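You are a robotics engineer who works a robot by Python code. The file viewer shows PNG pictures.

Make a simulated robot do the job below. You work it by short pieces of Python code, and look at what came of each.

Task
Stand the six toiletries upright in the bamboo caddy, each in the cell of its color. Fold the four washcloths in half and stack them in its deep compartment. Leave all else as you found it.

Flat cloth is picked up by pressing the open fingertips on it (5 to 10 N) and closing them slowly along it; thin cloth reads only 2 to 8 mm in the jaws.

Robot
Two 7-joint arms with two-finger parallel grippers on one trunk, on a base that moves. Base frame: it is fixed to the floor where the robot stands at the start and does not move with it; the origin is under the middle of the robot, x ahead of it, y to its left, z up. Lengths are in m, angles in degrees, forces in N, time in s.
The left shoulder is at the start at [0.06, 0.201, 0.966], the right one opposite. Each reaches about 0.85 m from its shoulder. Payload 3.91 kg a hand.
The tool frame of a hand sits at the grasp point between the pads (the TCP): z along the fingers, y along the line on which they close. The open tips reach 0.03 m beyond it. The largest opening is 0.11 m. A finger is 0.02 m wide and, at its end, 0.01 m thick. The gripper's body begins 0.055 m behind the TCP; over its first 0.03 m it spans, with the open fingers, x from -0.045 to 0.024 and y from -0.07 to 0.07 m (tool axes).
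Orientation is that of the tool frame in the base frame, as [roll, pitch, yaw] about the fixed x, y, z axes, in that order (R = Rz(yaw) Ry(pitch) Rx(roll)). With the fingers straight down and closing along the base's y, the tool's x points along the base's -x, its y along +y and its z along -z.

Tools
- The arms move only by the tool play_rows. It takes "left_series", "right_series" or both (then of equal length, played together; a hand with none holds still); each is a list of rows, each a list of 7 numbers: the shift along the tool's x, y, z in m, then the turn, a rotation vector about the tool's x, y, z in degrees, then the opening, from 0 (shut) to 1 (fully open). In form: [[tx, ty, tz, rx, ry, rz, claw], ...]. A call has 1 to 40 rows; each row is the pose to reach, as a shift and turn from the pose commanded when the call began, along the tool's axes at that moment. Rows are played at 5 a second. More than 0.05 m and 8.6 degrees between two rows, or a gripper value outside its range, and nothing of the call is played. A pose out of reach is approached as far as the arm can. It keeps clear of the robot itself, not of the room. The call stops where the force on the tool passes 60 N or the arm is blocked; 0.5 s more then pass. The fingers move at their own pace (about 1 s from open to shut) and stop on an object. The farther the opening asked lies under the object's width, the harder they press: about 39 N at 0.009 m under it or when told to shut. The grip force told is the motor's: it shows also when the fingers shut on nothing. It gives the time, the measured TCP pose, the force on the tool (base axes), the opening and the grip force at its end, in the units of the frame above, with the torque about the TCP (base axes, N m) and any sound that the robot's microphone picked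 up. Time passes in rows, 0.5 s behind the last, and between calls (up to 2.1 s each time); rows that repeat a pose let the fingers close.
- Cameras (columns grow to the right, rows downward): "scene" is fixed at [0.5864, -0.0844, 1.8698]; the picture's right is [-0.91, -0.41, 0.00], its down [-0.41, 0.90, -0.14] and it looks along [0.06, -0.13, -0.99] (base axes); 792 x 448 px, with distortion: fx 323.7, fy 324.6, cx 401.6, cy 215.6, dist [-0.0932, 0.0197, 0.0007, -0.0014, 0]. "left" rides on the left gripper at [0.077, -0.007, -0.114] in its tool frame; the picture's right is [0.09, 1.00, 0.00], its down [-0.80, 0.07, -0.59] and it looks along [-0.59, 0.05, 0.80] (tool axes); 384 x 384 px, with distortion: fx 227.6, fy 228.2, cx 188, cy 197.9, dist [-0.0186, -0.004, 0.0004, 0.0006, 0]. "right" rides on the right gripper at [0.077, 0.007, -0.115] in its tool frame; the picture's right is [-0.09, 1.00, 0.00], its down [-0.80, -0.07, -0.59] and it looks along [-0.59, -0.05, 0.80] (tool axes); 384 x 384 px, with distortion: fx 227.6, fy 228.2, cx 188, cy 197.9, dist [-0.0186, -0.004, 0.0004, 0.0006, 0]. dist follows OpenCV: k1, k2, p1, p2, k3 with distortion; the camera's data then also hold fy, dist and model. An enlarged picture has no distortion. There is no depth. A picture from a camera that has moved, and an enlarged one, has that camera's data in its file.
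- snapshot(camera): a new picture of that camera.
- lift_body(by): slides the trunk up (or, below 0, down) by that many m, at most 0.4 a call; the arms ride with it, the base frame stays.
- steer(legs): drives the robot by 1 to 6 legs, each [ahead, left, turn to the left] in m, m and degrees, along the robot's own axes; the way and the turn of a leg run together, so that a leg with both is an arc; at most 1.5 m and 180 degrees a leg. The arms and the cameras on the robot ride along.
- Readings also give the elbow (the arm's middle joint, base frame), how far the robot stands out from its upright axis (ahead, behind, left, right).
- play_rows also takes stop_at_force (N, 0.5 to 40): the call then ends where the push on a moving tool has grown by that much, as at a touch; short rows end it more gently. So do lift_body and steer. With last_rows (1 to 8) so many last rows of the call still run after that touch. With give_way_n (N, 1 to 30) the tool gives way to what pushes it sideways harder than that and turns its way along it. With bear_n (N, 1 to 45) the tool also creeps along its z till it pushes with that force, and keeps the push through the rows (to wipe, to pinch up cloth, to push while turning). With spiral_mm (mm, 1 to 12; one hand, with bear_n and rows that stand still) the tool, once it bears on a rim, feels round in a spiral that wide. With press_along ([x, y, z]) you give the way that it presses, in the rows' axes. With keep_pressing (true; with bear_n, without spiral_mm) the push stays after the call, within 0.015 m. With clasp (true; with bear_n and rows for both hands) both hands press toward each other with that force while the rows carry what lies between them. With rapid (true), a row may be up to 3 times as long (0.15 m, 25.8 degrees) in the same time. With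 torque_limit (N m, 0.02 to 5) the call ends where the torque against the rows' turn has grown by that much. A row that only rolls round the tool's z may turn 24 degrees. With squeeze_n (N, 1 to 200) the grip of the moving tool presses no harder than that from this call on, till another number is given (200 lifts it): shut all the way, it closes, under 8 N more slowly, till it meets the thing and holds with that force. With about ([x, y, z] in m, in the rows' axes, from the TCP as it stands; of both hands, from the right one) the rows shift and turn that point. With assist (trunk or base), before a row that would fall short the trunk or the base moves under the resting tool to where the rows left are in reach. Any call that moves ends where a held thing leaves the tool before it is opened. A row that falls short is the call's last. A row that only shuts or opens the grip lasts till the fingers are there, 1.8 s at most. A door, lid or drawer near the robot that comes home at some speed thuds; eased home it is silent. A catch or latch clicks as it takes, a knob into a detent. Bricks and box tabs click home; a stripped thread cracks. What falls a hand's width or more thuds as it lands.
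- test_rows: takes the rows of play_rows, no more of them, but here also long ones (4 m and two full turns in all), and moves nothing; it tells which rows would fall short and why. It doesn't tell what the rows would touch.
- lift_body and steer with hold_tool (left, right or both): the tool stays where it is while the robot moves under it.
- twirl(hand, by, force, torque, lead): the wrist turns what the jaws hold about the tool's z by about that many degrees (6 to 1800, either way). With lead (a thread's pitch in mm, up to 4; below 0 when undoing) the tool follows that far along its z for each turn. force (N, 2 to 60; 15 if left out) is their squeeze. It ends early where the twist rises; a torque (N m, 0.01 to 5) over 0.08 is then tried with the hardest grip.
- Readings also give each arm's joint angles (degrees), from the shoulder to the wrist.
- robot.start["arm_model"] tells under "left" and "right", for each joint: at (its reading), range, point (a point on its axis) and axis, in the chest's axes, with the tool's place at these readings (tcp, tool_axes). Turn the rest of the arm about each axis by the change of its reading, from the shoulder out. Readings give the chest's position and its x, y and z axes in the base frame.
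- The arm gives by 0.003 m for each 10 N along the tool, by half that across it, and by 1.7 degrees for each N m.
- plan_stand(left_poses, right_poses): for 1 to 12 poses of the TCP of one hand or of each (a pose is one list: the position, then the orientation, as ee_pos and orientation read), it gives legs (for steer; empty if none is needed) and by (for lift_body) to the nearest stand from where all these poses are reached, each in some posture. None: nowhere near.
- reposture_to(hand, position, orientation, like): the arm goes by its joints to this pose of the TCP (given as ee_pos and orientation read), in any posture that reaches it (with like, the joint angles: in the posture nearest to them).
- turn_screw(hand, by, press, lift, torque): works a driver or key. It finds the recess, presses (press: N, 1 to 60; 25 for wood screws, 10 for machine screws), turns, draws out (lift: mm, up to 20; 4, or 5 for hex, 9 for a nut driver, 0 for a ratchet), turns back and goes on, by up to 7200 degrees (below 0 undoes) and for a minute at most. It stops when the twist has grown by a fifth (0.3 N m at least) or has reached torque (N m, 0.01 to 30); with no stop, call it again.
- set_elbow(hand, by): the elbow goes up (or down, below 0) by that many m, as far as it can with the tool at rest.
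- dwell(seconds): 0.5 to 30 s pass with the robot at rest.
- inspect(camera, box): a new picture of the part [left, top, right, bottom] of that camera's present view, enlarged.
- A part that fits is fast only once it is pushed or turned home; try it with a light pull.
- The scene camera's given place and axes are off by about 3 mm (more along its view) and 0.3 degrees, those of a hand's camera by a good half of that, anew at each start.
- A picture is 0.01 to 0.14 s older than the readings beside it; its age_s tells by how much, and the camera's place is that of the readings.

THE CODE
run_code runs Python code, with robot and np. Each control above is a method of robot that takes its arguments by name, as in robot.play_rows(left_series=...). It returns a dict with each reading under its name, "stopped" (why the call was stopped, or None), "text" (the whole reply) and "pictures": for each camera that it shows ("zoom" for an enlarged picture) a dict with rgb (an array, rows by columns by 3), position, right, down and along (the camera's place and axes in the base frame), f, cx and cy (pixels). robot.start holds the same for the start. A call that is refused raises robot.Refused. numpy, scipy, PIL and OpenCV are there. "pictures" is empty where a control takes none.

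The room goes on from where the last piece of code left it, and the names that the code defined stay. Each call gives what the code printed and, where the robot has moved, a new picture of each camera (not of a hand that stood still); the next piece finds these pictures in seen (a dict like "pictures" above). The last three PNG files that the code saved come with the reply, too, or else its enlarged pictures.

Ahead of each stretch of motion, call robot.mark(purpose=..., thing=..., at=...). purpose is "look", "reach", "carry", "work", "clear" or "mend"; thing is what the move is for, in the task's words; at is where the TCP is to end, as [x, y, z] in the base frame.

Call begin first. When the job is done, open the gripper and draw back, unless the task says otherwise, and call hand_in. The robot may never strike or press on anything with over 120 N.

Request:
begin()

```text
The code runs in /workdir/runs/start0.
time: 0.0
left_ee_pos: [0.3061, 0.0003, 0.9937]
left_orientation: [179.9, 0.1, -179.9]
left_wrist_force: [0.0, 0.0, 0.0]
left_torque: [0.0, 0.0, 0.0]
left_width: 0.11
left_gripper_force: 0.0
left_joint angles: [-44.3, 17.7, 0.6, 106.4, -14.4, 70.9, 51.6]
left_elbow: [0.134, 0.244, 1.293]
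right_ee_pos: [0.3366, -0.2886, 1.0132]
right_orientation: [179.9, 0.1, 179.9]
right_wrist_force: [0.0, 0.0, 0.0]
right_torque: [0.0, 0.0, 0.0]
right_width: 0.11
right_gripper_force: 0.1
right_joint angles: [-0.4, -2.4, 2.5, 107.1, -20.9, 77.7, 7.9]
right_elbow: [0.046, -0.317, 1.283]
trunk travel left (down, up): [-0.41, 0.18]
robot x, y, heading: [-0.002, -0.0012, 0.3]
stands out: [0.38, 0.29, 0.3, 0.4]
chest position: [-0.0086, -0.0102, 0.9701]
chest axes: [[1.0, -0.0001, 0.0089], [0.0, 0.9999, 0.0106], [-0.0089, -0.0106, 0.9999]]
at 0 s; pictures: scene, right, left
```

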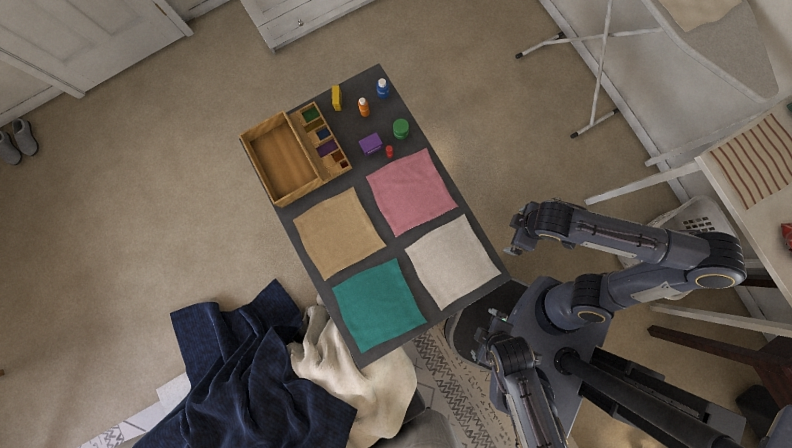

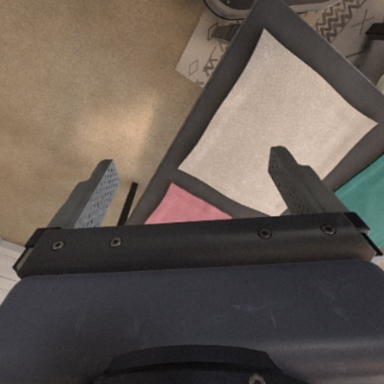

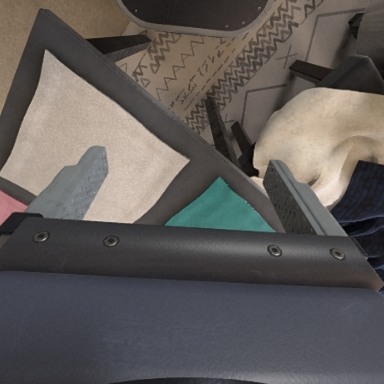

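```python
print(robot.start.keys())
import json
for k,v in robot.start.items():
    if k not in('pictures','text'): print(k, v)
for c,p in robot.start['pictures'].items():
    print(c,{k:v for k,v in p.items() if k!='rgb'})
r=robot.inspect(camera='scene',box=[220,40,540,380])
print(r['text'])
print({k:v for k,v in r['pictures']['zoom'].items() if k!='rgb'}, r['pictures']['zoom']['rgb'].shape)
r2=robot.inspect(camera='scene',box=[235,85,365,215])
r3=robot.inspect(camera='scene',box=[315,65,425,175])
```

```text
dict_keys(['stopped', 'text', 'time', 'left_ee_pos', 'left_orientation', 'left_wrist_force', 'left_torque', 'left_width', 'left_gripper_force', 'left_joint angles', 'left_elbow', 'right_ee_pos', 'right_orientation', 'right_wrist_force', 'right_torque', 'right_width', 'right_gripper_force', 'right_joint angles', 'right_elbow', 'trunk travel left (down, up)', 'robot x, y, heading', 'stands out', 'chest position', 'chest axes', 'pictures', 'arm_model'])
stopped None
time 0.0
left_ee_pos [0.3061, 0.0003, 0.9937]
left_orientation [179.9, 0.1, -179.9]
left_wrist_force [0.0, 0.0, 0.0]
left_torque [0.0, 0.0, 0.0]
left_width 0.11
left_gripper_force 0.0
left_joint angles [-44.3, 17.7, 0.6, 106.4, -14.4, 70.9, 51.6]
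left_elbow [0.134, 0.244, 1.293]
right_ee_pos [0.3366, -0.2886, 1.0132]
right_orientation [179.9, 0.1, 179.9]
right_wrist_force [0.0, 0.0, 0.0]
right_torque [0.0, 0.0, 0.0]
right_width 0.11
right_gripper_force 0.1
right_joint angles [-0.4, -2.4, 2.5, 107.1, -20.9, 77.7, 7.9]
right_elbow [0.046, -0.317, 1.283]
trunk travel left (down, up) [-0.41, 0.18]
robot x, y, heading [-0.002, -0.0012, 0.3]
stands out [0.38, 0.29, 0.3, 0.4]
chest position [-0.0086, -0.0102, 0.9701]
chest axes [[1.0, -0.0001, 0.0089], [0.0, 0.9999, 0.0106], [-0.0089, -0.0106, 0.9999]]
arm_model {'left': {'at': [-44.32, 17.7, 0.62, 106.35, -14.41, 70.86, 51.6], 'range': [[-129.0, 129.0], [-84.0, 118.0], [-147.0, 147.0], [2.0, 152.0], [-164.0, 164.0], [-115.0, 115.0], [-172.0, 172.0]], 'point': [[0.0672, 0.1548, -0.1576], [0.0685, 0.2116, -0.007], [0.0914, 0.2255, 0.0907], [0.1449, 0.258, 0.3189], [0.2031, 0.1835, 0.2867], [0.3267, 0.0252, 0.2184], [0.3256, 0.0238, 0.1484]], 'axis': [[0.0083, 0.3528, 0.9357], [0.6964, 0.6694, -0.2586], [-0.2261, -0.1374, -0.9644], [0.7038, 0.6615, -0.2592], [-0.5826, 0.7461, 0.3223], [0.7828, 0.6218, -0.0244], [0.0155, 0.0198, 0.9997]], 'slides': [False, False, False, False, False, False, False], 'tcp': [0.3235, 0.0212, 0.0134], 'tool_axes': [[-0.9999, -0.0009, 0.0155], [-0.0012, 0.9998, -0.0198], [-0.0155, -0.0198, -0.9997]]}, 'right': {'at': [-0.37, -2.43, 2.49, 107.12, -20.89, 77.66, 7.92], 'range': [[-129.0, 129.0], [-84.0, 118.0], [-147.0, 147.0], [2.0, 152.0], [-164.0, 164.0], [-115.0, 115.0], [-172.0, 172.0]], 'point': [[0.0672, -0.1376, -0.1545], [0.0685, -0.1912, -0.0028], [0.0651, -0.225, 0.0928], [0.057, -0.3037, 0.3157], [0.1533, -0.2908, 0.2926], [0.3578, -0.2633, 0.2434], [0.3567, -0.2647, 0.1734]], 'axis': [[-0.0084, 0.3329, -0.9429], [-0.0035, 0.9429, 0.333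], [-0.0341, -0.3329, 0.9424], [-0.047, 0.9424, 0.3312], [0.9641, 0.1295, -0.2319], [-0.1371, 0.9904, -0.0167], [-0.0162, -0.0191, -0.9997]], 'slides': [False, False, False, False, False, False, False], 'tcp': [0.3545, -0.2672, 0.0385], 'tool_axes': [[-0.9999, 0.0009, 0.0161], [0.0006, 0.9998, -0.0191], [-0.0162, -0.0191, -0.9997]]}}
scene {'position': array([ 0.5864, -0.0844,  1.8698]), 'right': array([-0.912 , -0.4101,  0.    ]), 'down': array([-0.406 ,  0.9028, -0.1418]), 'along': array([ 0.0581, -0.1293, -0.9899]), 'f': 323.7, 'cx': 401.6, 'cy': 215.6, 'fy': 324.6, 'dist': array([-0.0932,  0.0197,  0.0007, -0.0014,  0.    ]), 'model': 'radial', 'age_s': 0.086}
right {'position': array([ 0.2604, -0.2824,  1.1279]), 'right': array([0.0882, 0.9961, 0.0026]), 'down': array([ 0.8007, -0.0724,  0.5947]), 'along': array([ 0.5925, -0.0503, -0.804 ]), 'f': 227.6, 'cx': 188.0, 'cy': 197.9, 'fy': 228.2, 'dist': array([-0.0186, -0.004 ,  0.0004,  0.0006,  0.    ]), 'model': 'radial', 'age_s': 0.044}
left {'position': array([ 0.228 , -0.0057,  1.1062]), 'right': array([-0.0894,  0.996 ,  0.0019]), 'down': array([0.8001, 0.0708, 0.5957]), 'along': array([ 0.5932,  0.0548, -0.8032]), 'f': 227.6, 'cx': 188.0, 'cy': 197.9, 'fy': 228.2, 'dist': array([-0.0186, -0.004 ,  0.0004,  0.0006,  0.    ]), 'model': 'radial', 'age_s': 0.028}
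1.25 times; it has an f, cx and cy of its own
{'position': array([ 0.5864, -0.0844,  1.8698]), 'right': array([-0.912 , -0.4101,  0.    ]), 'down': array([-0.406 ,  0.9028, -0.1418]), 'along': array([ 0.0581, -0.1293, -0.9899]), 'f': 405.1, 'cx': 424.8, 'cy': 231.5, 'age_s': 0.086} (447, 792, 3)
at 0 s; pictures: 002_zoom.png, 003_zoom.png, 004_zoom.png
```

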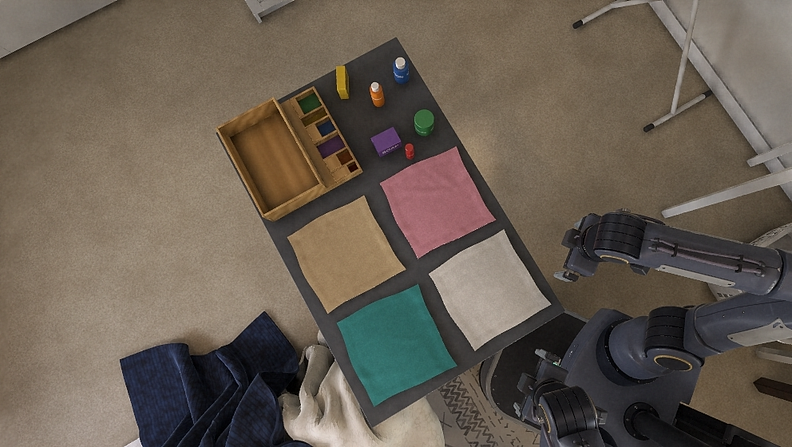

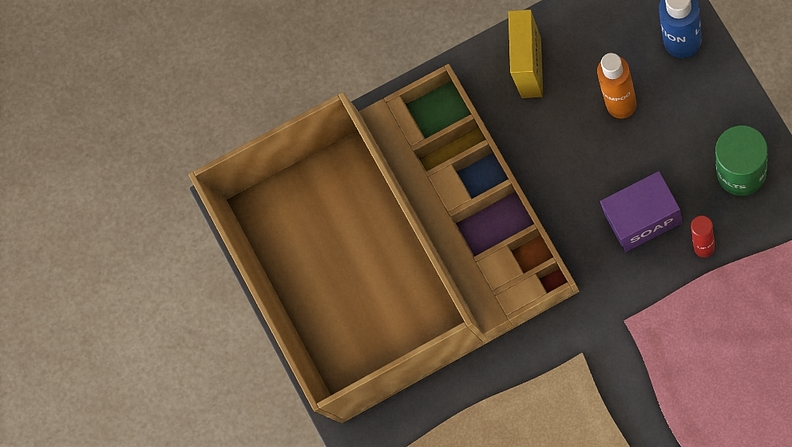

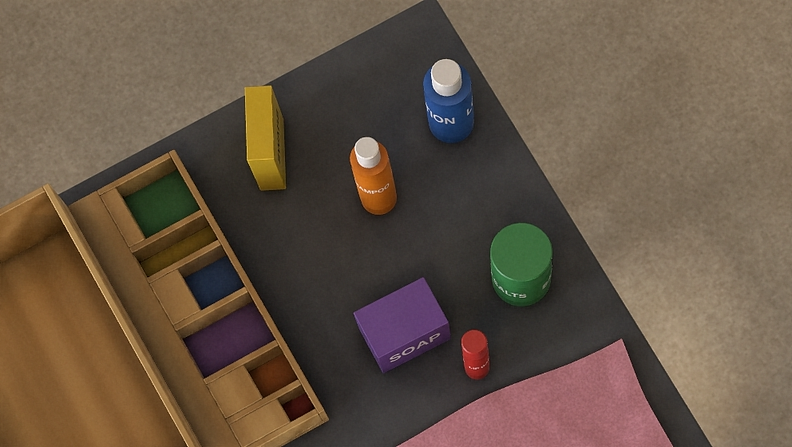

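```python
import numpy as np, cv2
from PIL import Image
from scipy.spatial.transform import Rotation as Rot
np.set_printoptions(precision=4,suppress=True)
def Kof(p): return np.array([[p['f'],0,p['cx']],[0,p.get('fy',p['f']),p['cy']],[0,0,1.]])
def Dof(p): return np.array(p['dist'],float) if 'dist' in p and p['dist'] is not None else np.zeros(5)
def Rc(p): return np.array([p['right'],p['down'],p['along']],float)
def ray(p,uv):
    n=cv2.undistortPointsIter(np.array([[uv]],float),Kof(p),Dof(p),None,None,(cv2.TERM_CRITERIA_COUNT|cv2.TERM_CRITERIA_EPS,50,1e-9))[0,0]
    d=Rc(p).T@np.array([n[0],n[1],1]); return np.array(p['position'],float),d/np.linalg.norm(d)
def onz(p,uv,z):
    o,d=ray(p,uv); return o+d*(z-o[2])/d[2]
def proj(p,X):
    X=np.atleast_2d(np.array(X,float)); c=(X-np.array(p['position']))@Rc(p).T
    uv,_=cv2.projectPoints(c,np.zeros(3),np.zeros(3),Kof(p),Dof(p)); return uv[:,0]
def tri(obs):
    A=np.zeros((3,3));b=np.zeros(3);rs=[]
    for p,uv in obs:
        o,d=ray(p,uv);M=np.eye(3)-np.outer(d,d);A+=M;b+=M@o;rs.append((o,M))
    X=np.linalg.solve(A,b); return X,[round(float(np.linalg.norm(M@(X-o))),4) for o,M in rs]
def save(img,name,s=1):
    im=Image.fromarray(np.asarray(img).astype(np.uint8))
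    if s!=1: im=im.resize((int(im.width*s),int(im.height*s)),Image.BICUBIC)
    im.save(name)
P0=robot.start['pictures']
Zc=r2['pictures']['zoom'];Zt=r3['pictures']['zoom']
Zw=robot.inspect(camera='scene',box=[390,200,520,320])['pictures']['zoom']
save(Zw['rgb'],'a.png');save(P0['right']['rgb'],'b.png',2.5);save(P0['left']['rgb'],'c.png',2.5)
```

```text
at 0 s; pictures: a.png, b.png, c.png
```

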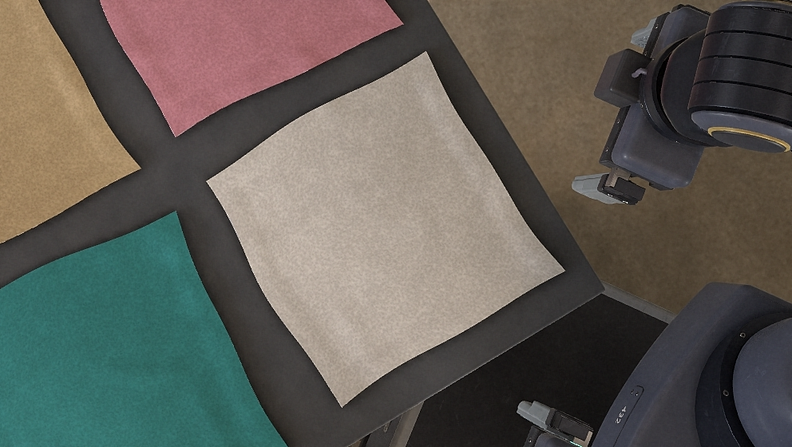

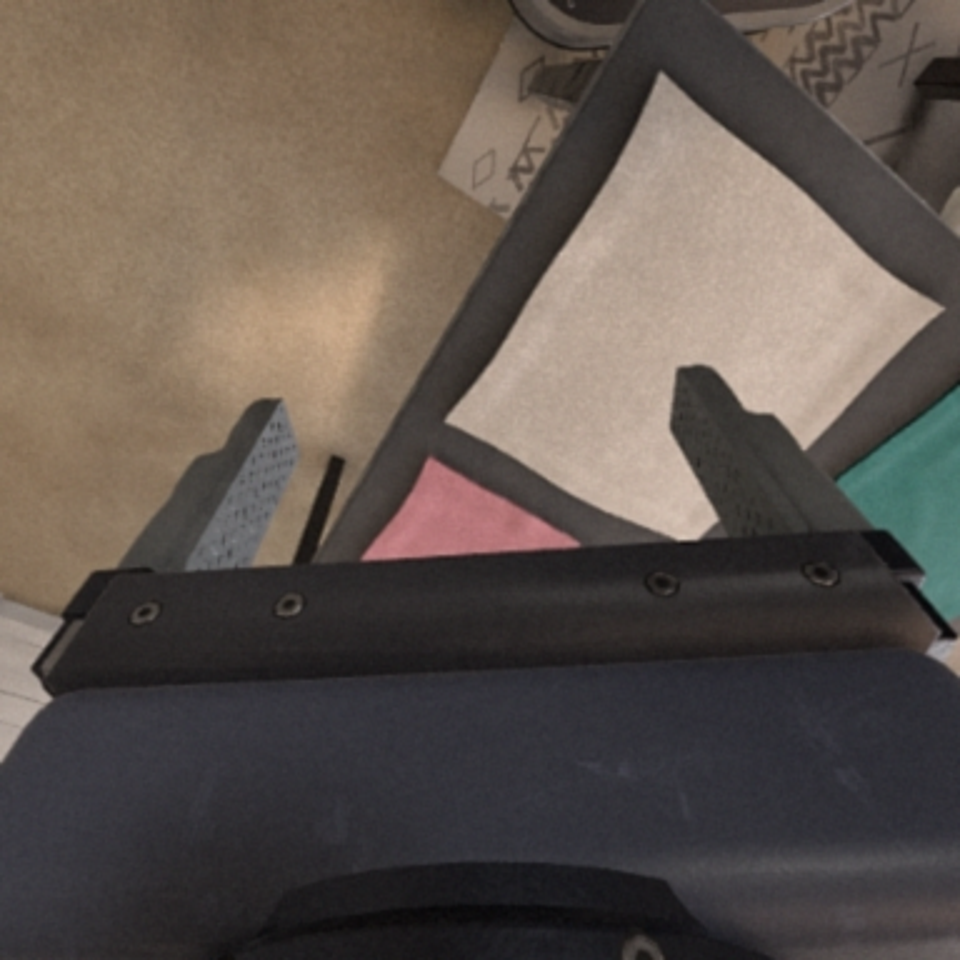

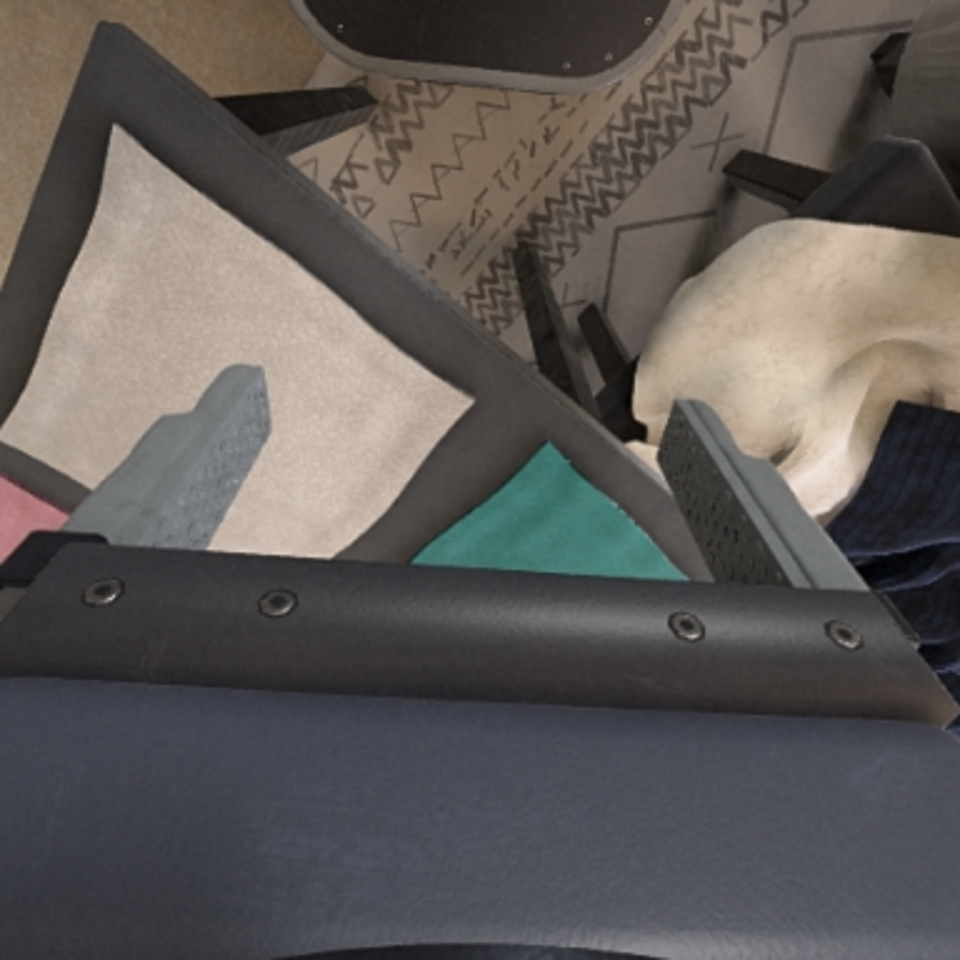

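```python
def s(uv,k=2.5): return ((uv[0]+.5)/k-.5,(uv[1]+.5)/k-.5)
R_,L_=P0['right'],P0['left']
for o in ([(Zw,(565,270)),(R_,s((661,71))),(L_,s((114,123)))],
          [(Zw,(342,407)),(R_,s((945,309))),(L_,s((476,401)))],
          [(Zw,(427,51)),(R_,s((445,421)))],
          [(Zw,(404,24)),(R_,s((429,457)))],
          [(R_,s((661,71))),(L_,s((114,123)))],[(R_,s((945,309))),(L_,s((476,401)))]):
    print(tri(o))
```

```text
(array([ 0.2627, -0.1853,  0.7676]), [0.003, 0.003, 0.0024])
(array([0.4012, 0.0105, 0.7698]), [0.0031, 0.0025, 0.0037])
(array([ 0.4554, -0.3196,  0.774 ]), [0.0027, 0.0027])
(array([ 0.4849, -0.3349,  0.7725]), [0.0026, 0.0026])
(array([ 0.2633, -0.1839,  0.7662]), [0.0022, 0.0022])
(array([0.4043, 0.0144, 0.7642]), [0.0017, 0.0017])
at 0 s; pictures: none, as the robot has not moved
```

```python
ZT=0.765
def ortho(p,z,xr,yr,res=0.001,grid=0.05):
    xs=np.arange(xr[1],xr[0],-res); ys=np.arange(yr[1],yr[0],-res)
    Xg,Yg=np.meshgrid(xs,ys,indexing='ij')
    uv=proj(p,np.c_[Xg.ravel(),Yg.ravel(),np.full(Xg.size,z)]).astype(np.float32).reshape(Xg.shape+(2,))
    im=cv2.remap(np.ascontiguousarray(p['rgb']),uv[...,0],uv[...,1],cv2.INTER_CUBIC)
    if grid:
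        ov=im.copy()
        for x in np.arange(np.ceil(xr[0]/grid)*grid,xr[1],grid):
            r=int(round((xr[1]-x)/res));cv2.line(ov,(0,r),(im.shape[1],r),(255,255,255),1);cv2.putText(im,'%.2f'%x,(0,r),0,.4,(255,255,0));cv2.putText(ov,'%.2f'%x,(0,r),0,.4,(255,255,0))
        for y in np.arange(np.ceil(yr[0]/grid)*grid,yr[1],grid):
            c=int(round((yr[1]-y)/res));cv2.line(ov,(c,0),(c,im.shape[0]),(255,255,255),1);cv2.putText(im,'%.2f'%y,(c,10),0,.4,(255,255,0));cv2.putText(ov,'%.2f'%y,(c,10),0,.4,(255,255,0))
        im=cv2.addWeighted(im,.75,ov,.25,0)
    return im
save(ortho(P0['scene'],ZT,(0.1,1.4),(-0.95,0.4),0.0013,0.1),'a.png')
for n,uv in dict(a=(379,65),b=(511,277),c=(361,368),d=(240,140)).items(): print(n,onz(P0['scene'],uv,ZT))
print(onz(Zw,(605,288),ZT),onz(Zt,(433,-2),ZT),onz(Zc,(190,188),ZT))
```

```text
a [ 0.9639 -0.7167  0.765 ]
b [ 0.2249 -0.1896  0.765 ]
c [0.5655 0.2871 0.765 ]
d [ 1.3061 -0.2409  0.765 ]
[ 0.2212 -0.1883  0.765 ] [ 0.9661 -0.7218  0.765 ] [ 1.3115 -0.2432  0.765 ]
at 0 s; pictures: a.png
```

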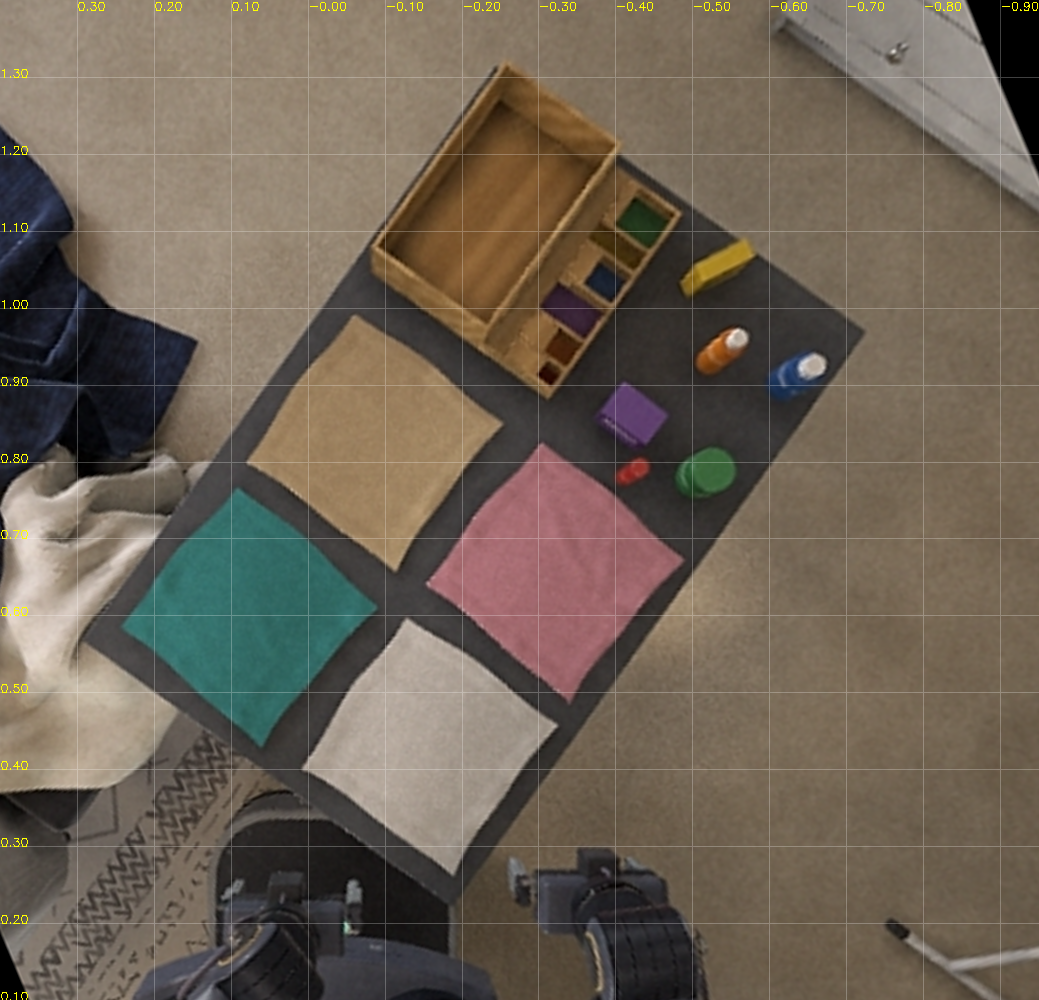

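```python
im=ortho(P0['scene'],0.0,(-1.2,2.0),(-2.2,1.0),0.0032,0.25)
def pp(x,y): return (int((1.0-y)/0.0032),int((2.0-x)/0.0032))
tc=[(0.221,-0.188),(0.966,-0.722),(1.3115,-0.243),(0.5655,0.287)]
cv2.polylines(im,[np.array([pp(*t) for t in tc])],True,(255,0,0),2)
cv2.circle(im,pp(0,0),int(.3/.0032),(0,255,0),1)
save(im,'a.png')
Zr=robot.inspect(camera='scene',box=[420,0,792,300])['pictures']['zoom'];save(Zr['rgb'],'b.png',1.4)
Zr=robot.inspect(camera='scene',box=[420,220,792,448])['pictures']['zoom'];save(Zr['rgb'],'c.png',1.4)
```

```text
at 0 s; pictures: a.png, b.png, c.png
```

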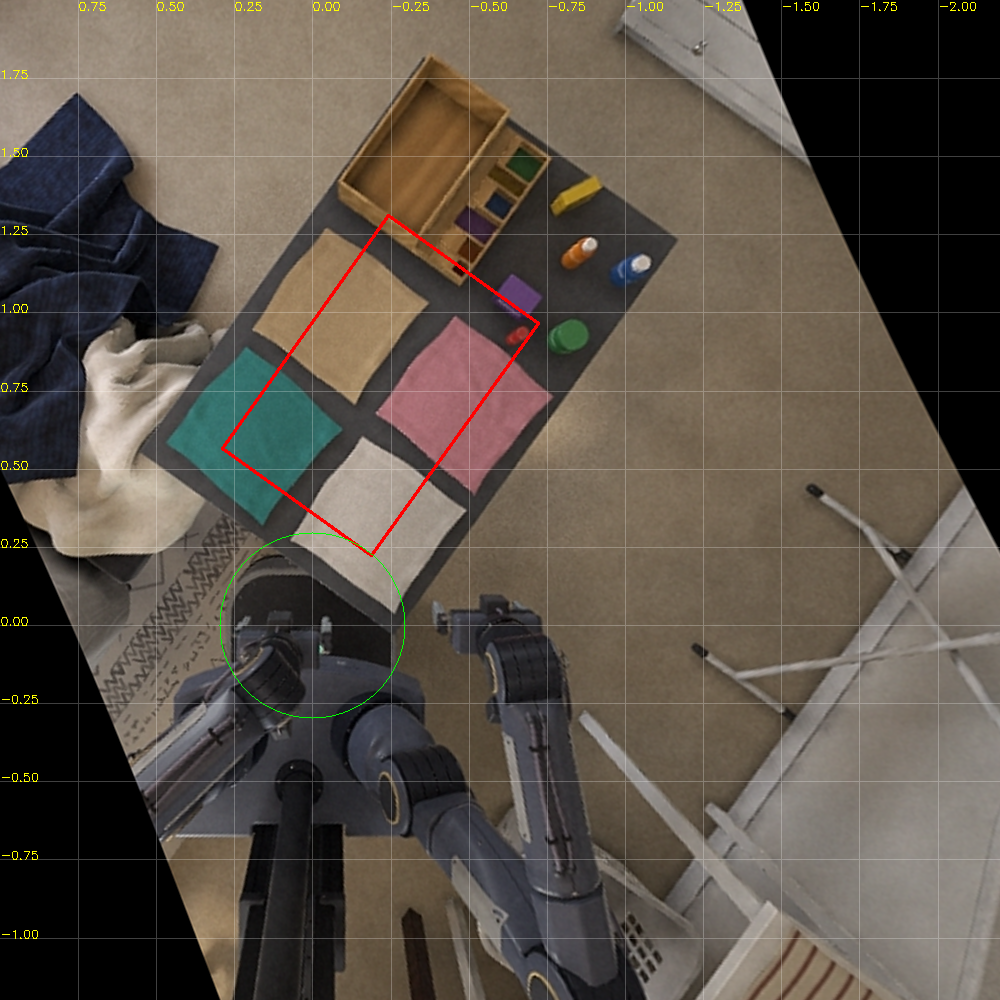

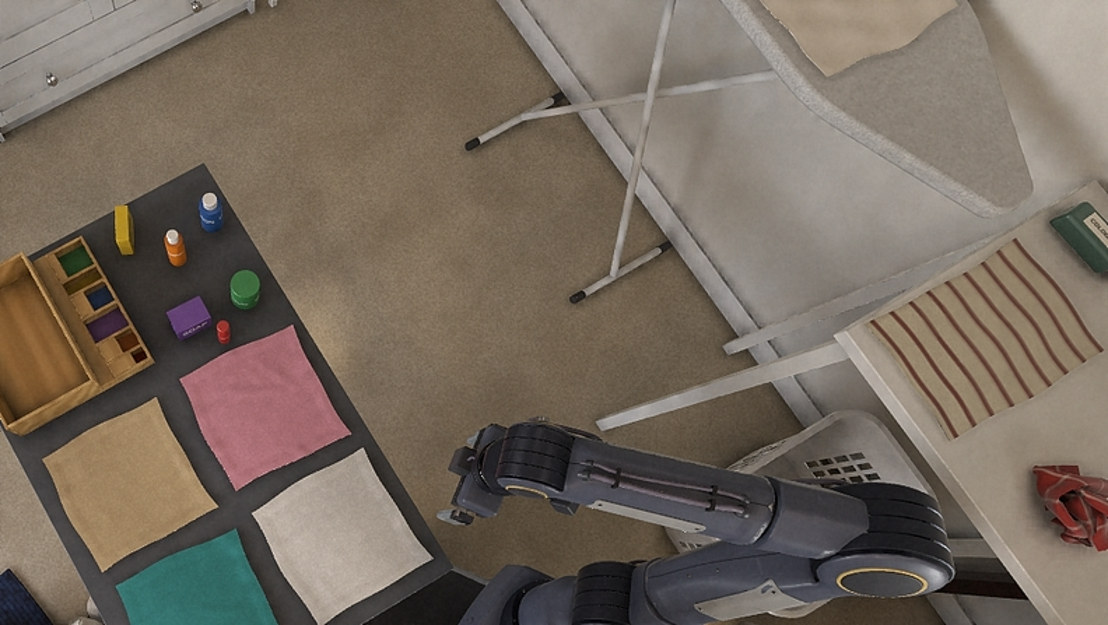

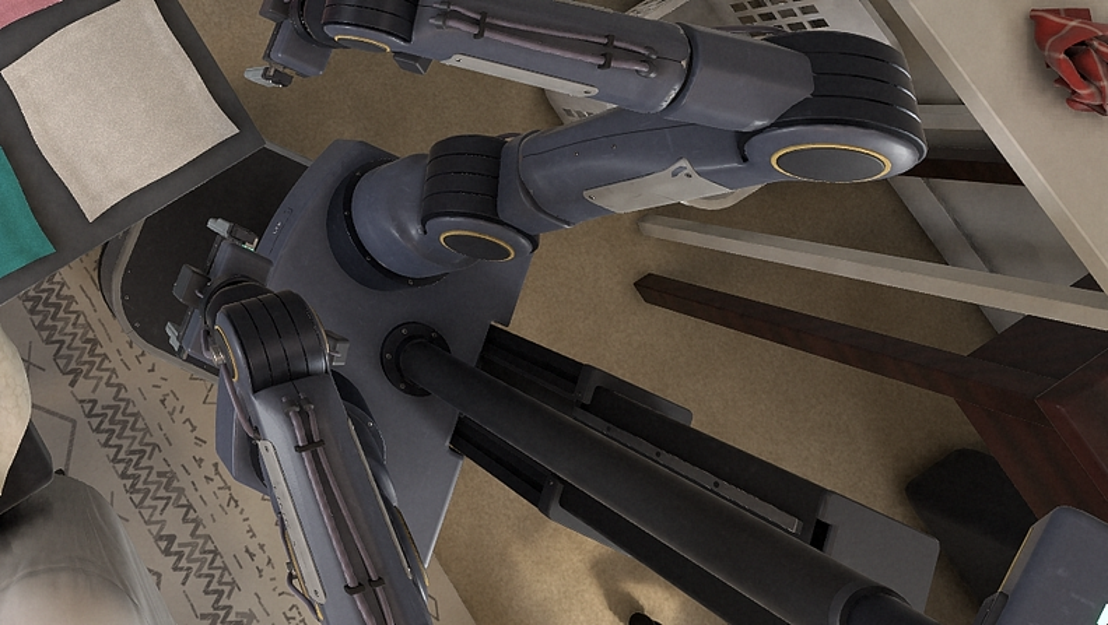

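```python
Zcell=robot.inspect(camera='scene',box=[285,100,360,180])['pictures']['zoom'];print(Zcell['f']/323.7,Zcell['rgb'].shape)
save(Zcell['rgb'][:,200:620],'a.png',2.2)
Zit=robot.inspect(camera='scene',box=[325,75,415,120])['pictures']['zoom'];print(Zit['f']/323.7)
save(Zit['rgb'],'b.png',1.6)
Zit2=robot.inspect(camera='scene',box=[345,112,420,165])['pictures']['zoom'];print(Zit2['f']/323.7)
save(Zit2['rgb'],'c.png',1.6)
```

```text
5.425084955205437 (447, 792, 3)
8.610750695088045
8.278653073833798
at 0 s; pictures: a.png, b.png, c.png
```

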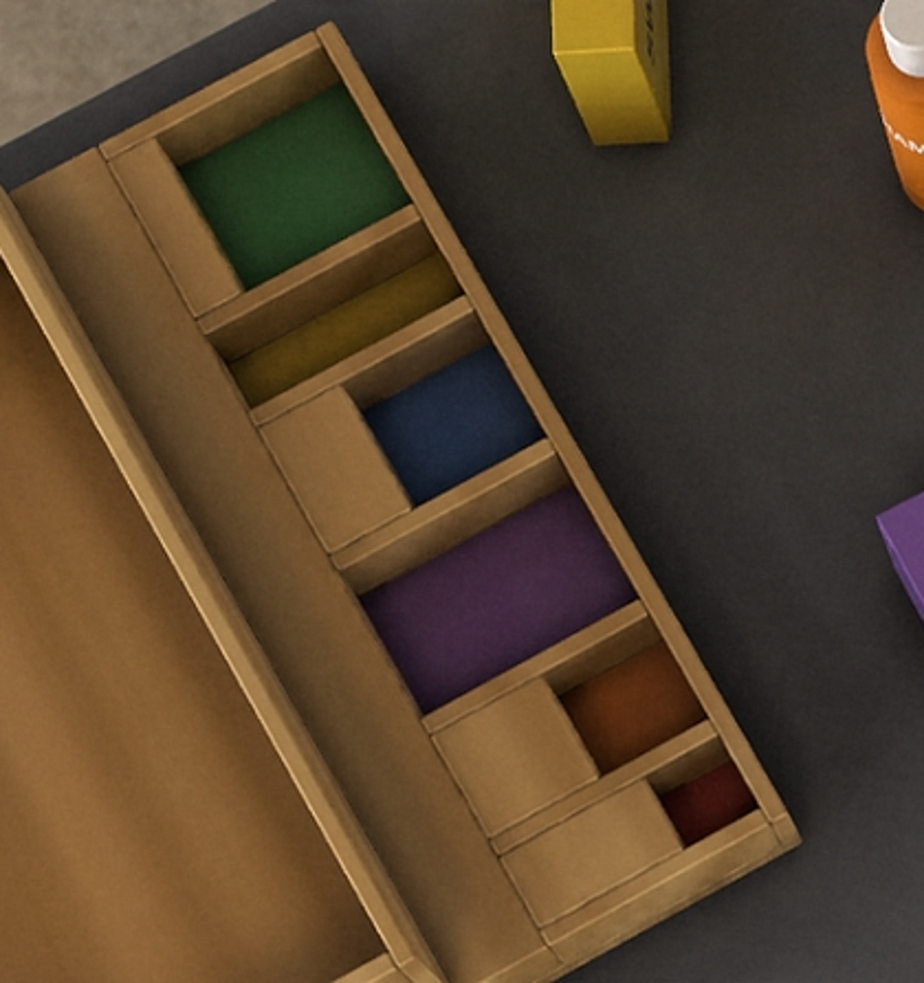

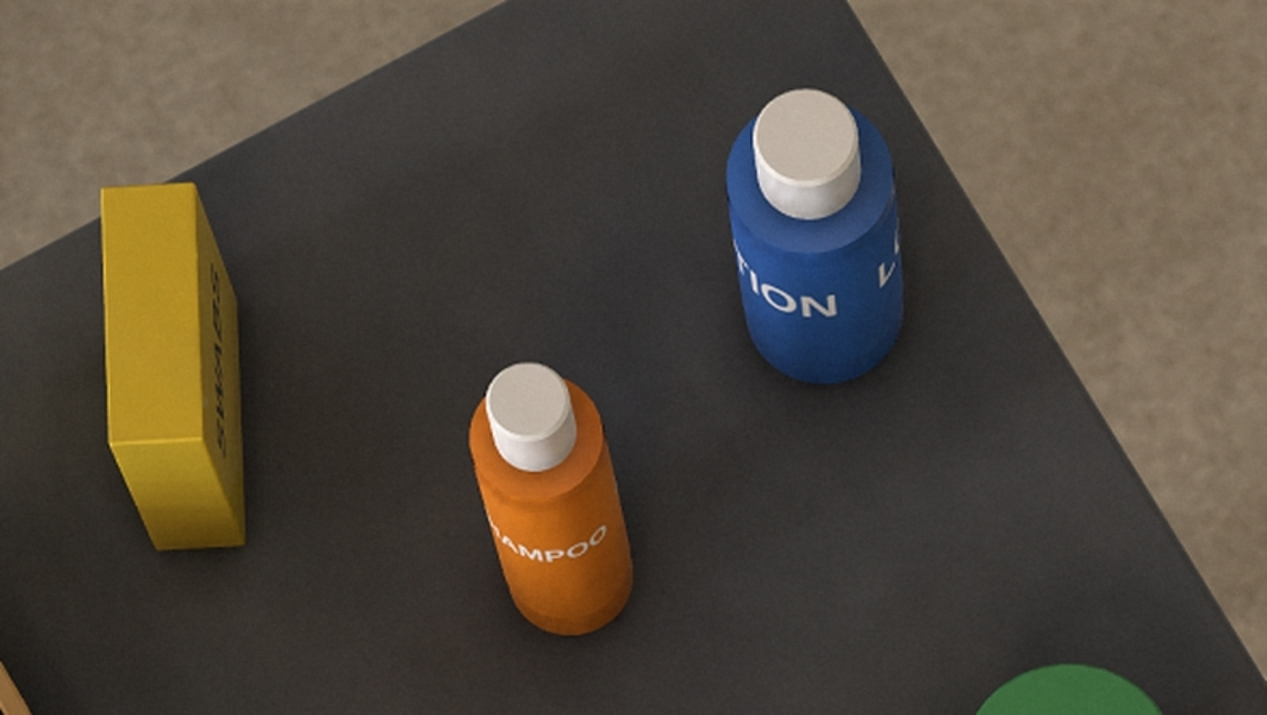

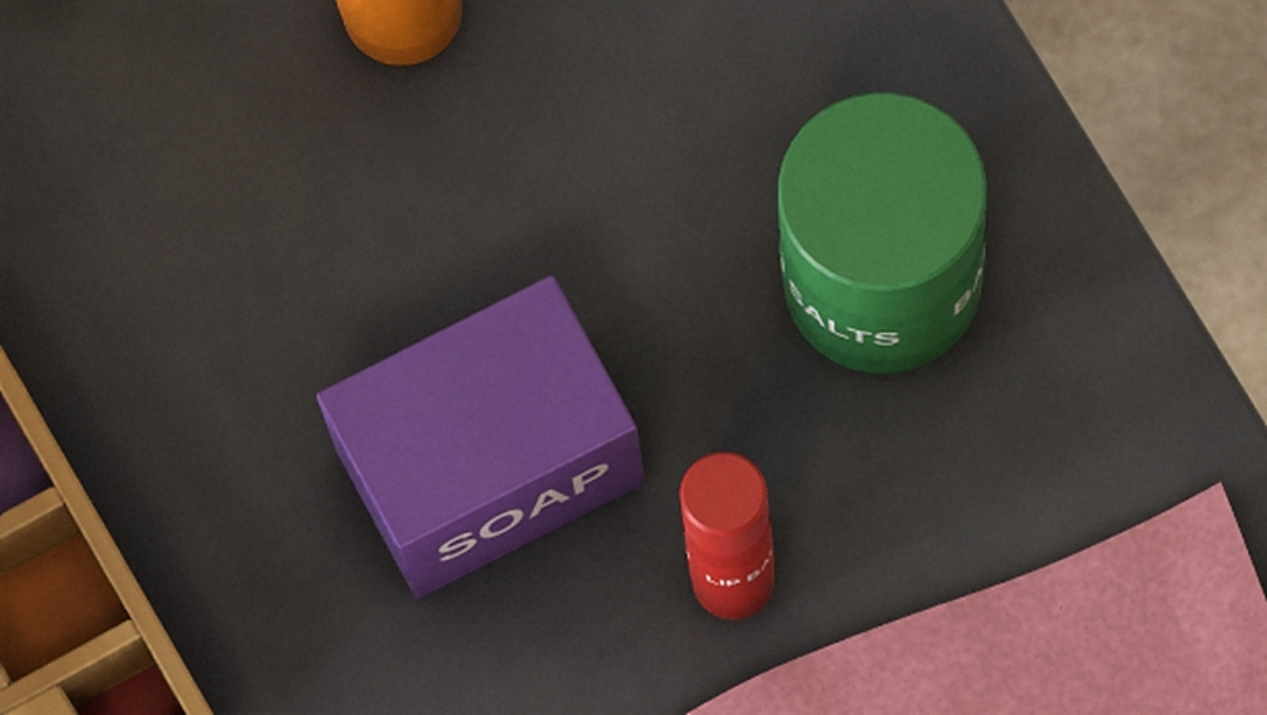

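```python
O=np.array([0.2212,-0.1883,0]); a=np.array([0.9661,-0.7218,0])-O
ang=np.degrees(np.arctan2(a[1],a[0]));print(ang,np.linalg.norm(a))
def setframe(ang_):
    global U,V,TH,RT
    TH=ang_;U=np.array([np.cos(np.radians(TH)),np.sin(np.radians(TH)),0]);V=np.array([-U[1],U[0],0]);RT=np.array([U,V,[0,0,1]]).T
setframe(ang)
def T(X): return (np.array(X)-O)@RT
def W(q): return O+np.array(q,float)@RT.T
def height(p,ub,ut,z0=None):
    B=onz(p,ub,ZT if z0 is None else z0);o,d=ray(p,ut);t=((B-o)[:2]@d[:2])/(d[:2]@d[:2]);X=o+t*d;return T(B),round(X[2]-B[2],4),round(np.linalg.norm((X-B)[:2]),4)
k=lambda uv:s(uv,1.6)
print('yellow',height(Zit,k((157,549)),k((110,443))),height(Zit,k((245,545)),k((203,441))))
print('purple',height(Zit2,k((418,598)),k((399,547))),height(Zit2,k((643,485)),k((636,428))))
kc=lambda uv:(s(uv,2.2)[0]+200,s(uv,2.2)[1])
print('caddy low',height(Zcell,kc((801,842)),kc((790,815))))
print('caddy high',height(Zc,(343,421),(318,408)))
```

```text
-35.61037152788472 0.9162413764942073
yellow (array([0.8293, 0.2319, 0.765 ]), np.float64(0.057), np.float64(0.0001)) (array([0.8187, 0.2114, 0.765 ]), np.float64(0.0559), np.float64(0.0002))
purple (array([0.6204, 0.2194, 0.765 ]), np.float64(0.0411), np.float64(0.0005)) (array([0.6175, 0.1518, 0.765 ]), np.float64(0.0419), np.float64(0.0006))
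caddy low (array([0.607 , 0.2833, 0.765 ]), np.float64(0.0258), np.float64(0.0008))
caddy high (array([0.6085, 0.564 , 0.765 ]), np.float64(0.0683), np.float64(0.0015))
at 0 s; pictures: none, as the robot has not moved
```

```python
Zd=robot.inspect(camera='scene',box=[255,150,355,212])['pictures']['zoom'];save(Zd['rgb'],'a.png',1.6)
Zd2=robot.inspect(camera='scene',box=[232,98,332,160])['pictures']['zoom'];save(Zd2['rgb'],'b.png',1.6)
```

```text
at 0 s; pictures: a.png, b.png
```

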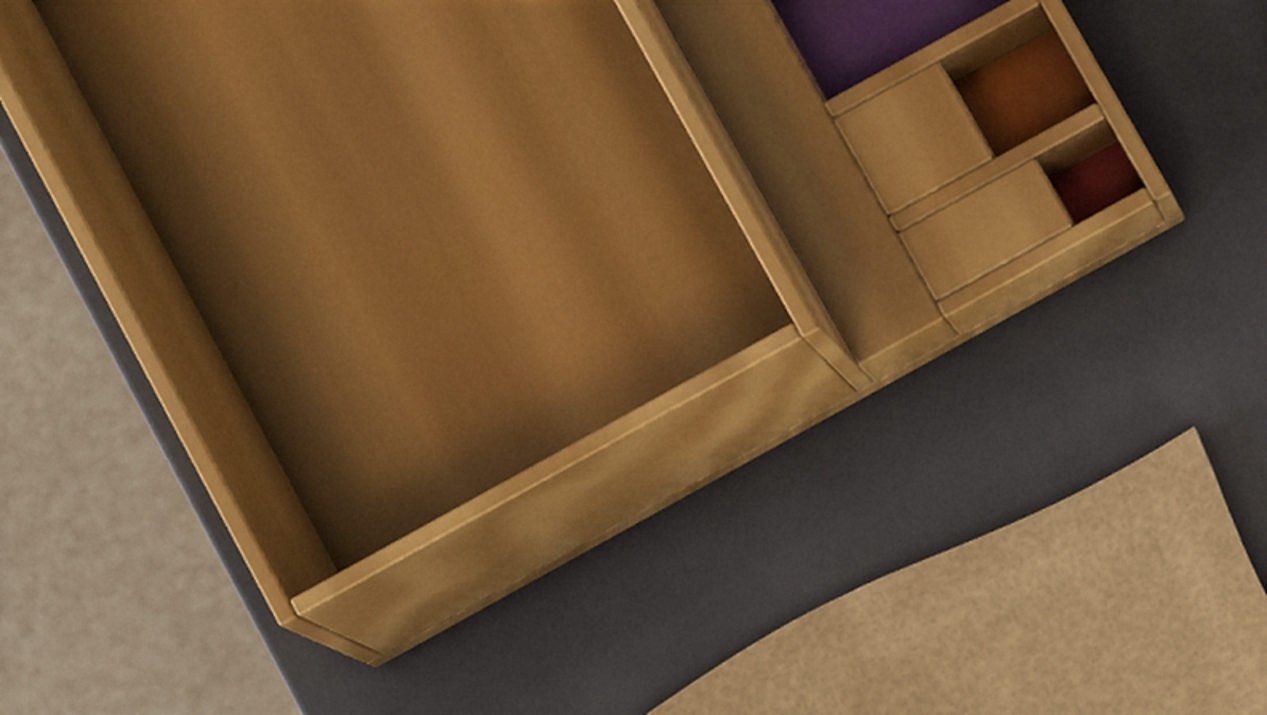

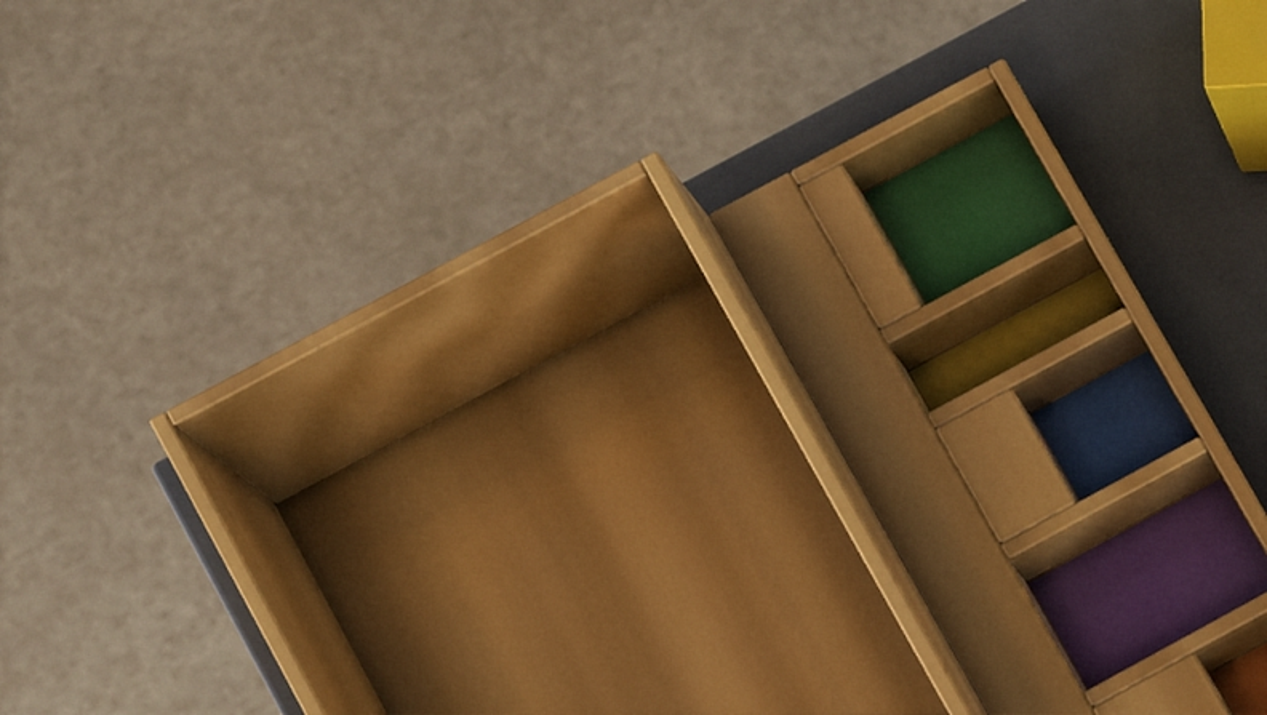

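```python
print('high',height(Zd,k((377,667)),k((281,625))),height(Zd,k((871,386)),k((818,329))))
print('low',height(Zd,k((1184,220)),k((1170,197))),height(Zd,k((958,334)),k((941,311))))
def tz(p,uv,z): return T(onz(p,uv,z))[:2]
HH=ZT+0.077;HL=ZT+0.028
print('deep rim inner',tz(Zd,k((292,599)),HH),tz(Zd,k((794,323)),HH),tz(Zd2,k((175,426)),HH),tz(Zd2,k((646,175)),HH))
print('floor corner',height(Zd2,k((277,505)),k((175,426)),ZT+0.005))
cells=dict(green=[(158,141),(322,47),(414,205),(243,291)],yellow=[(207,335),(422,221),(465,294),(251,410)],
 blue=[(342,385),(473,311),(548,438),(412,508)],purple=[(339,571),(556,453),(641,601),(422,718)],
 orange=[(547,677),(648,614),(709,720),(599,776)],red=[(647,782),(716,736),(759,808),(683,848)])
for n,c in cells.items():
    q=np.array([tz(Zcell,kc(u),HL) for u in c]);print(n,q.mean(0),q.round(4).tolist())
print('yellow top',[tz(Zit,k(u),ZT+.0565) for u in [(101,188),(194,183),(203,441),(110,443)]])
print('purple top',[tz(Zit2,k(u),ZT+.0415) for u in [(317,397),(553,277),(636,428),(399,547)]])
def cyl(p,top,bot,wpx):
    # top: centre of the top, bot: lowest point of the outline, wpx: radius of body in m
    B=onz(p,bot,ZT);c=np.array(p['position']);d=B-c;d[2]=0;d/=np.linalg.norm(d);B=B+d*wpx
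    o,r=ray(p,top);t=((B-o)[:2]@r[:2])/(r[:2]@r[:2]);X=o+t*r;return T(B),T(X),X[2]-ZT
def wid(p,a,b,z): return np.linalg.norm(onz(p,k(a),z)-onz(p,k(b),z))
print(wid(Zit,(727,178),(894,172),ZT+.075),wid(Zit,(753,138),(858,132),ZT+.09),wid(Zit,(470,440),(604,425),ZT+.08),wid(Zit,(487,403),(570,396),ZT+.09),wid(Zit2,(779,190),(987,190),ZT+.05),wid(Zit2,(680,494),(767,489),ZT+.06))
print('blue',cyl(Zit,k((806,135)),k((834,382)),.0215))
print('orange',cyl(Zit,k((528,399)),k((589,632)),.0165))
print('green',cyl(Zit2,k((883,189)),k((890,373)),.0265))
print('red',cyl(Zit2,k((723,491)),k((738,618)),.0105))
```

```text
high (array([0.6073, 0.5655, 0.765 ]), np.float64(0.074), np.float64(0.0003)) (array([0.609 , 0.3928, 0.765 ]), np.float64(0.0672), np.float64(0.0005))
low (array([0.6067, 0.2832, 0.765 ]), np.float64(0.0253), np.float64(0.0005)) (array([0.61  , 0.3616, 0.765 ]), np.float64(0.0261), np.float64(0.0005))
deep rim inner [0.6112 0.5588] [0.6106 0.3965] [0.8797 0.5589] [0.8798 0.3968]
floor corner (array([0.8836, 0.5603, 0.77  ]), np.float64(0.0659), np.float64(0.0001))
green [0.8532 0.3166] [[0.8802, 0.3445], [0.882, 0.2888], [0.8245, 0.2885], [0.8262, 0.3446]]
yellow [0.8059 0.3243] [[0.8195, 0.36], [0.819, 0.2888], [0.7926, 0.2886], [0.7926, 0.3596]]
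blue [0.7641 0.3109] [[0.786, 0.333], [0.7868, 0.2891], [0.7414, 0.2886], [0.7425, 0.3331]]
purple [0.7104 0.3246] [[0.7362, 0.3604], [0.7361, 0.2888], [0.6842, 0.2889], [0.685, 0.3605]]
orange [0.6611 0.3065] [[0.6777, 0.3234], [0.6797, 0.289], [0.6428, 0.2891], [0.6441, 0.3245]]
red [0.6247 0.3015] [[0.6356, 0.3134], [0.6376, 0.2896], [0.6125, 0.2892], [0.6131, 0.3139]]
yellow top [array([0.891 , 0.2014]), array([0.8804, 0.1804]), array([0.8184, 0.2116]), array([0.8296, 0.232 ])]
purple top [array([0.6663, 0.2185]), array([0.6639, 0.1496]), array([0.6175, 0.1512]), array([0.6204, 0.2199])]
0.041409614941516834 0.025715898423975817 0.032928786297136144 0.020168033572062052 0.053841103916648016 0.0221072113820379
blue (array([0.8002, 0.0463, 0.765 ]), array([0.8004, 0.0466, 0.8464]), np.float64(0.08136583200115222))
orange (array([0.7681, 0.1404, 0.765 ]), array([0.7684, 0.1415, 0.8576]), np.float64(0.09258417658846596))
green (array([0.6343, 0.0654, 0.765 ]), array([0.6352, 0.067 , 0.8233]), np.float64(0.058343969416915775))
red (array([0.5822, 0.144 , 0.765 ]), array([0.5823, 0.1442, 0.8337]), np.float64(0.06870397358464764))
at 0 s; pictures: none, as the robot has not moved
```

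```python
Zb=robot.inspect(camera='scene',box=[590,150,790,290])['pictures']['zoom'];save(Zb['rgb'],'a.png',1.6)
Zch=robot.inspect(camera='scene',box=[430,250,630,440])['pictures']['zoom'];save(Zch['rgb'][:,130:660],'b.png',2.2)
print('legs',T(onz(L_,s((375,100)),0)),T(onz(L_,s((355,87)),0)),T(onz(L_,s((522,248)),0)),T(onz(R_,s((525,80)),0)))
Zl=robot.inspect(camera='left',box=[100,0,290,110])['pictures']['zoom'];save(Zl['rgb'],'c.png',2.5)
```

```text
legs [0.0208 0.056  0.    ] [0.0273 0.0216 0.    ] [0.0304 0.3922 0.    ] [0.0422 0.0249 0.    ]
at 0 s; pictures: a.png, b.png, c.png
```

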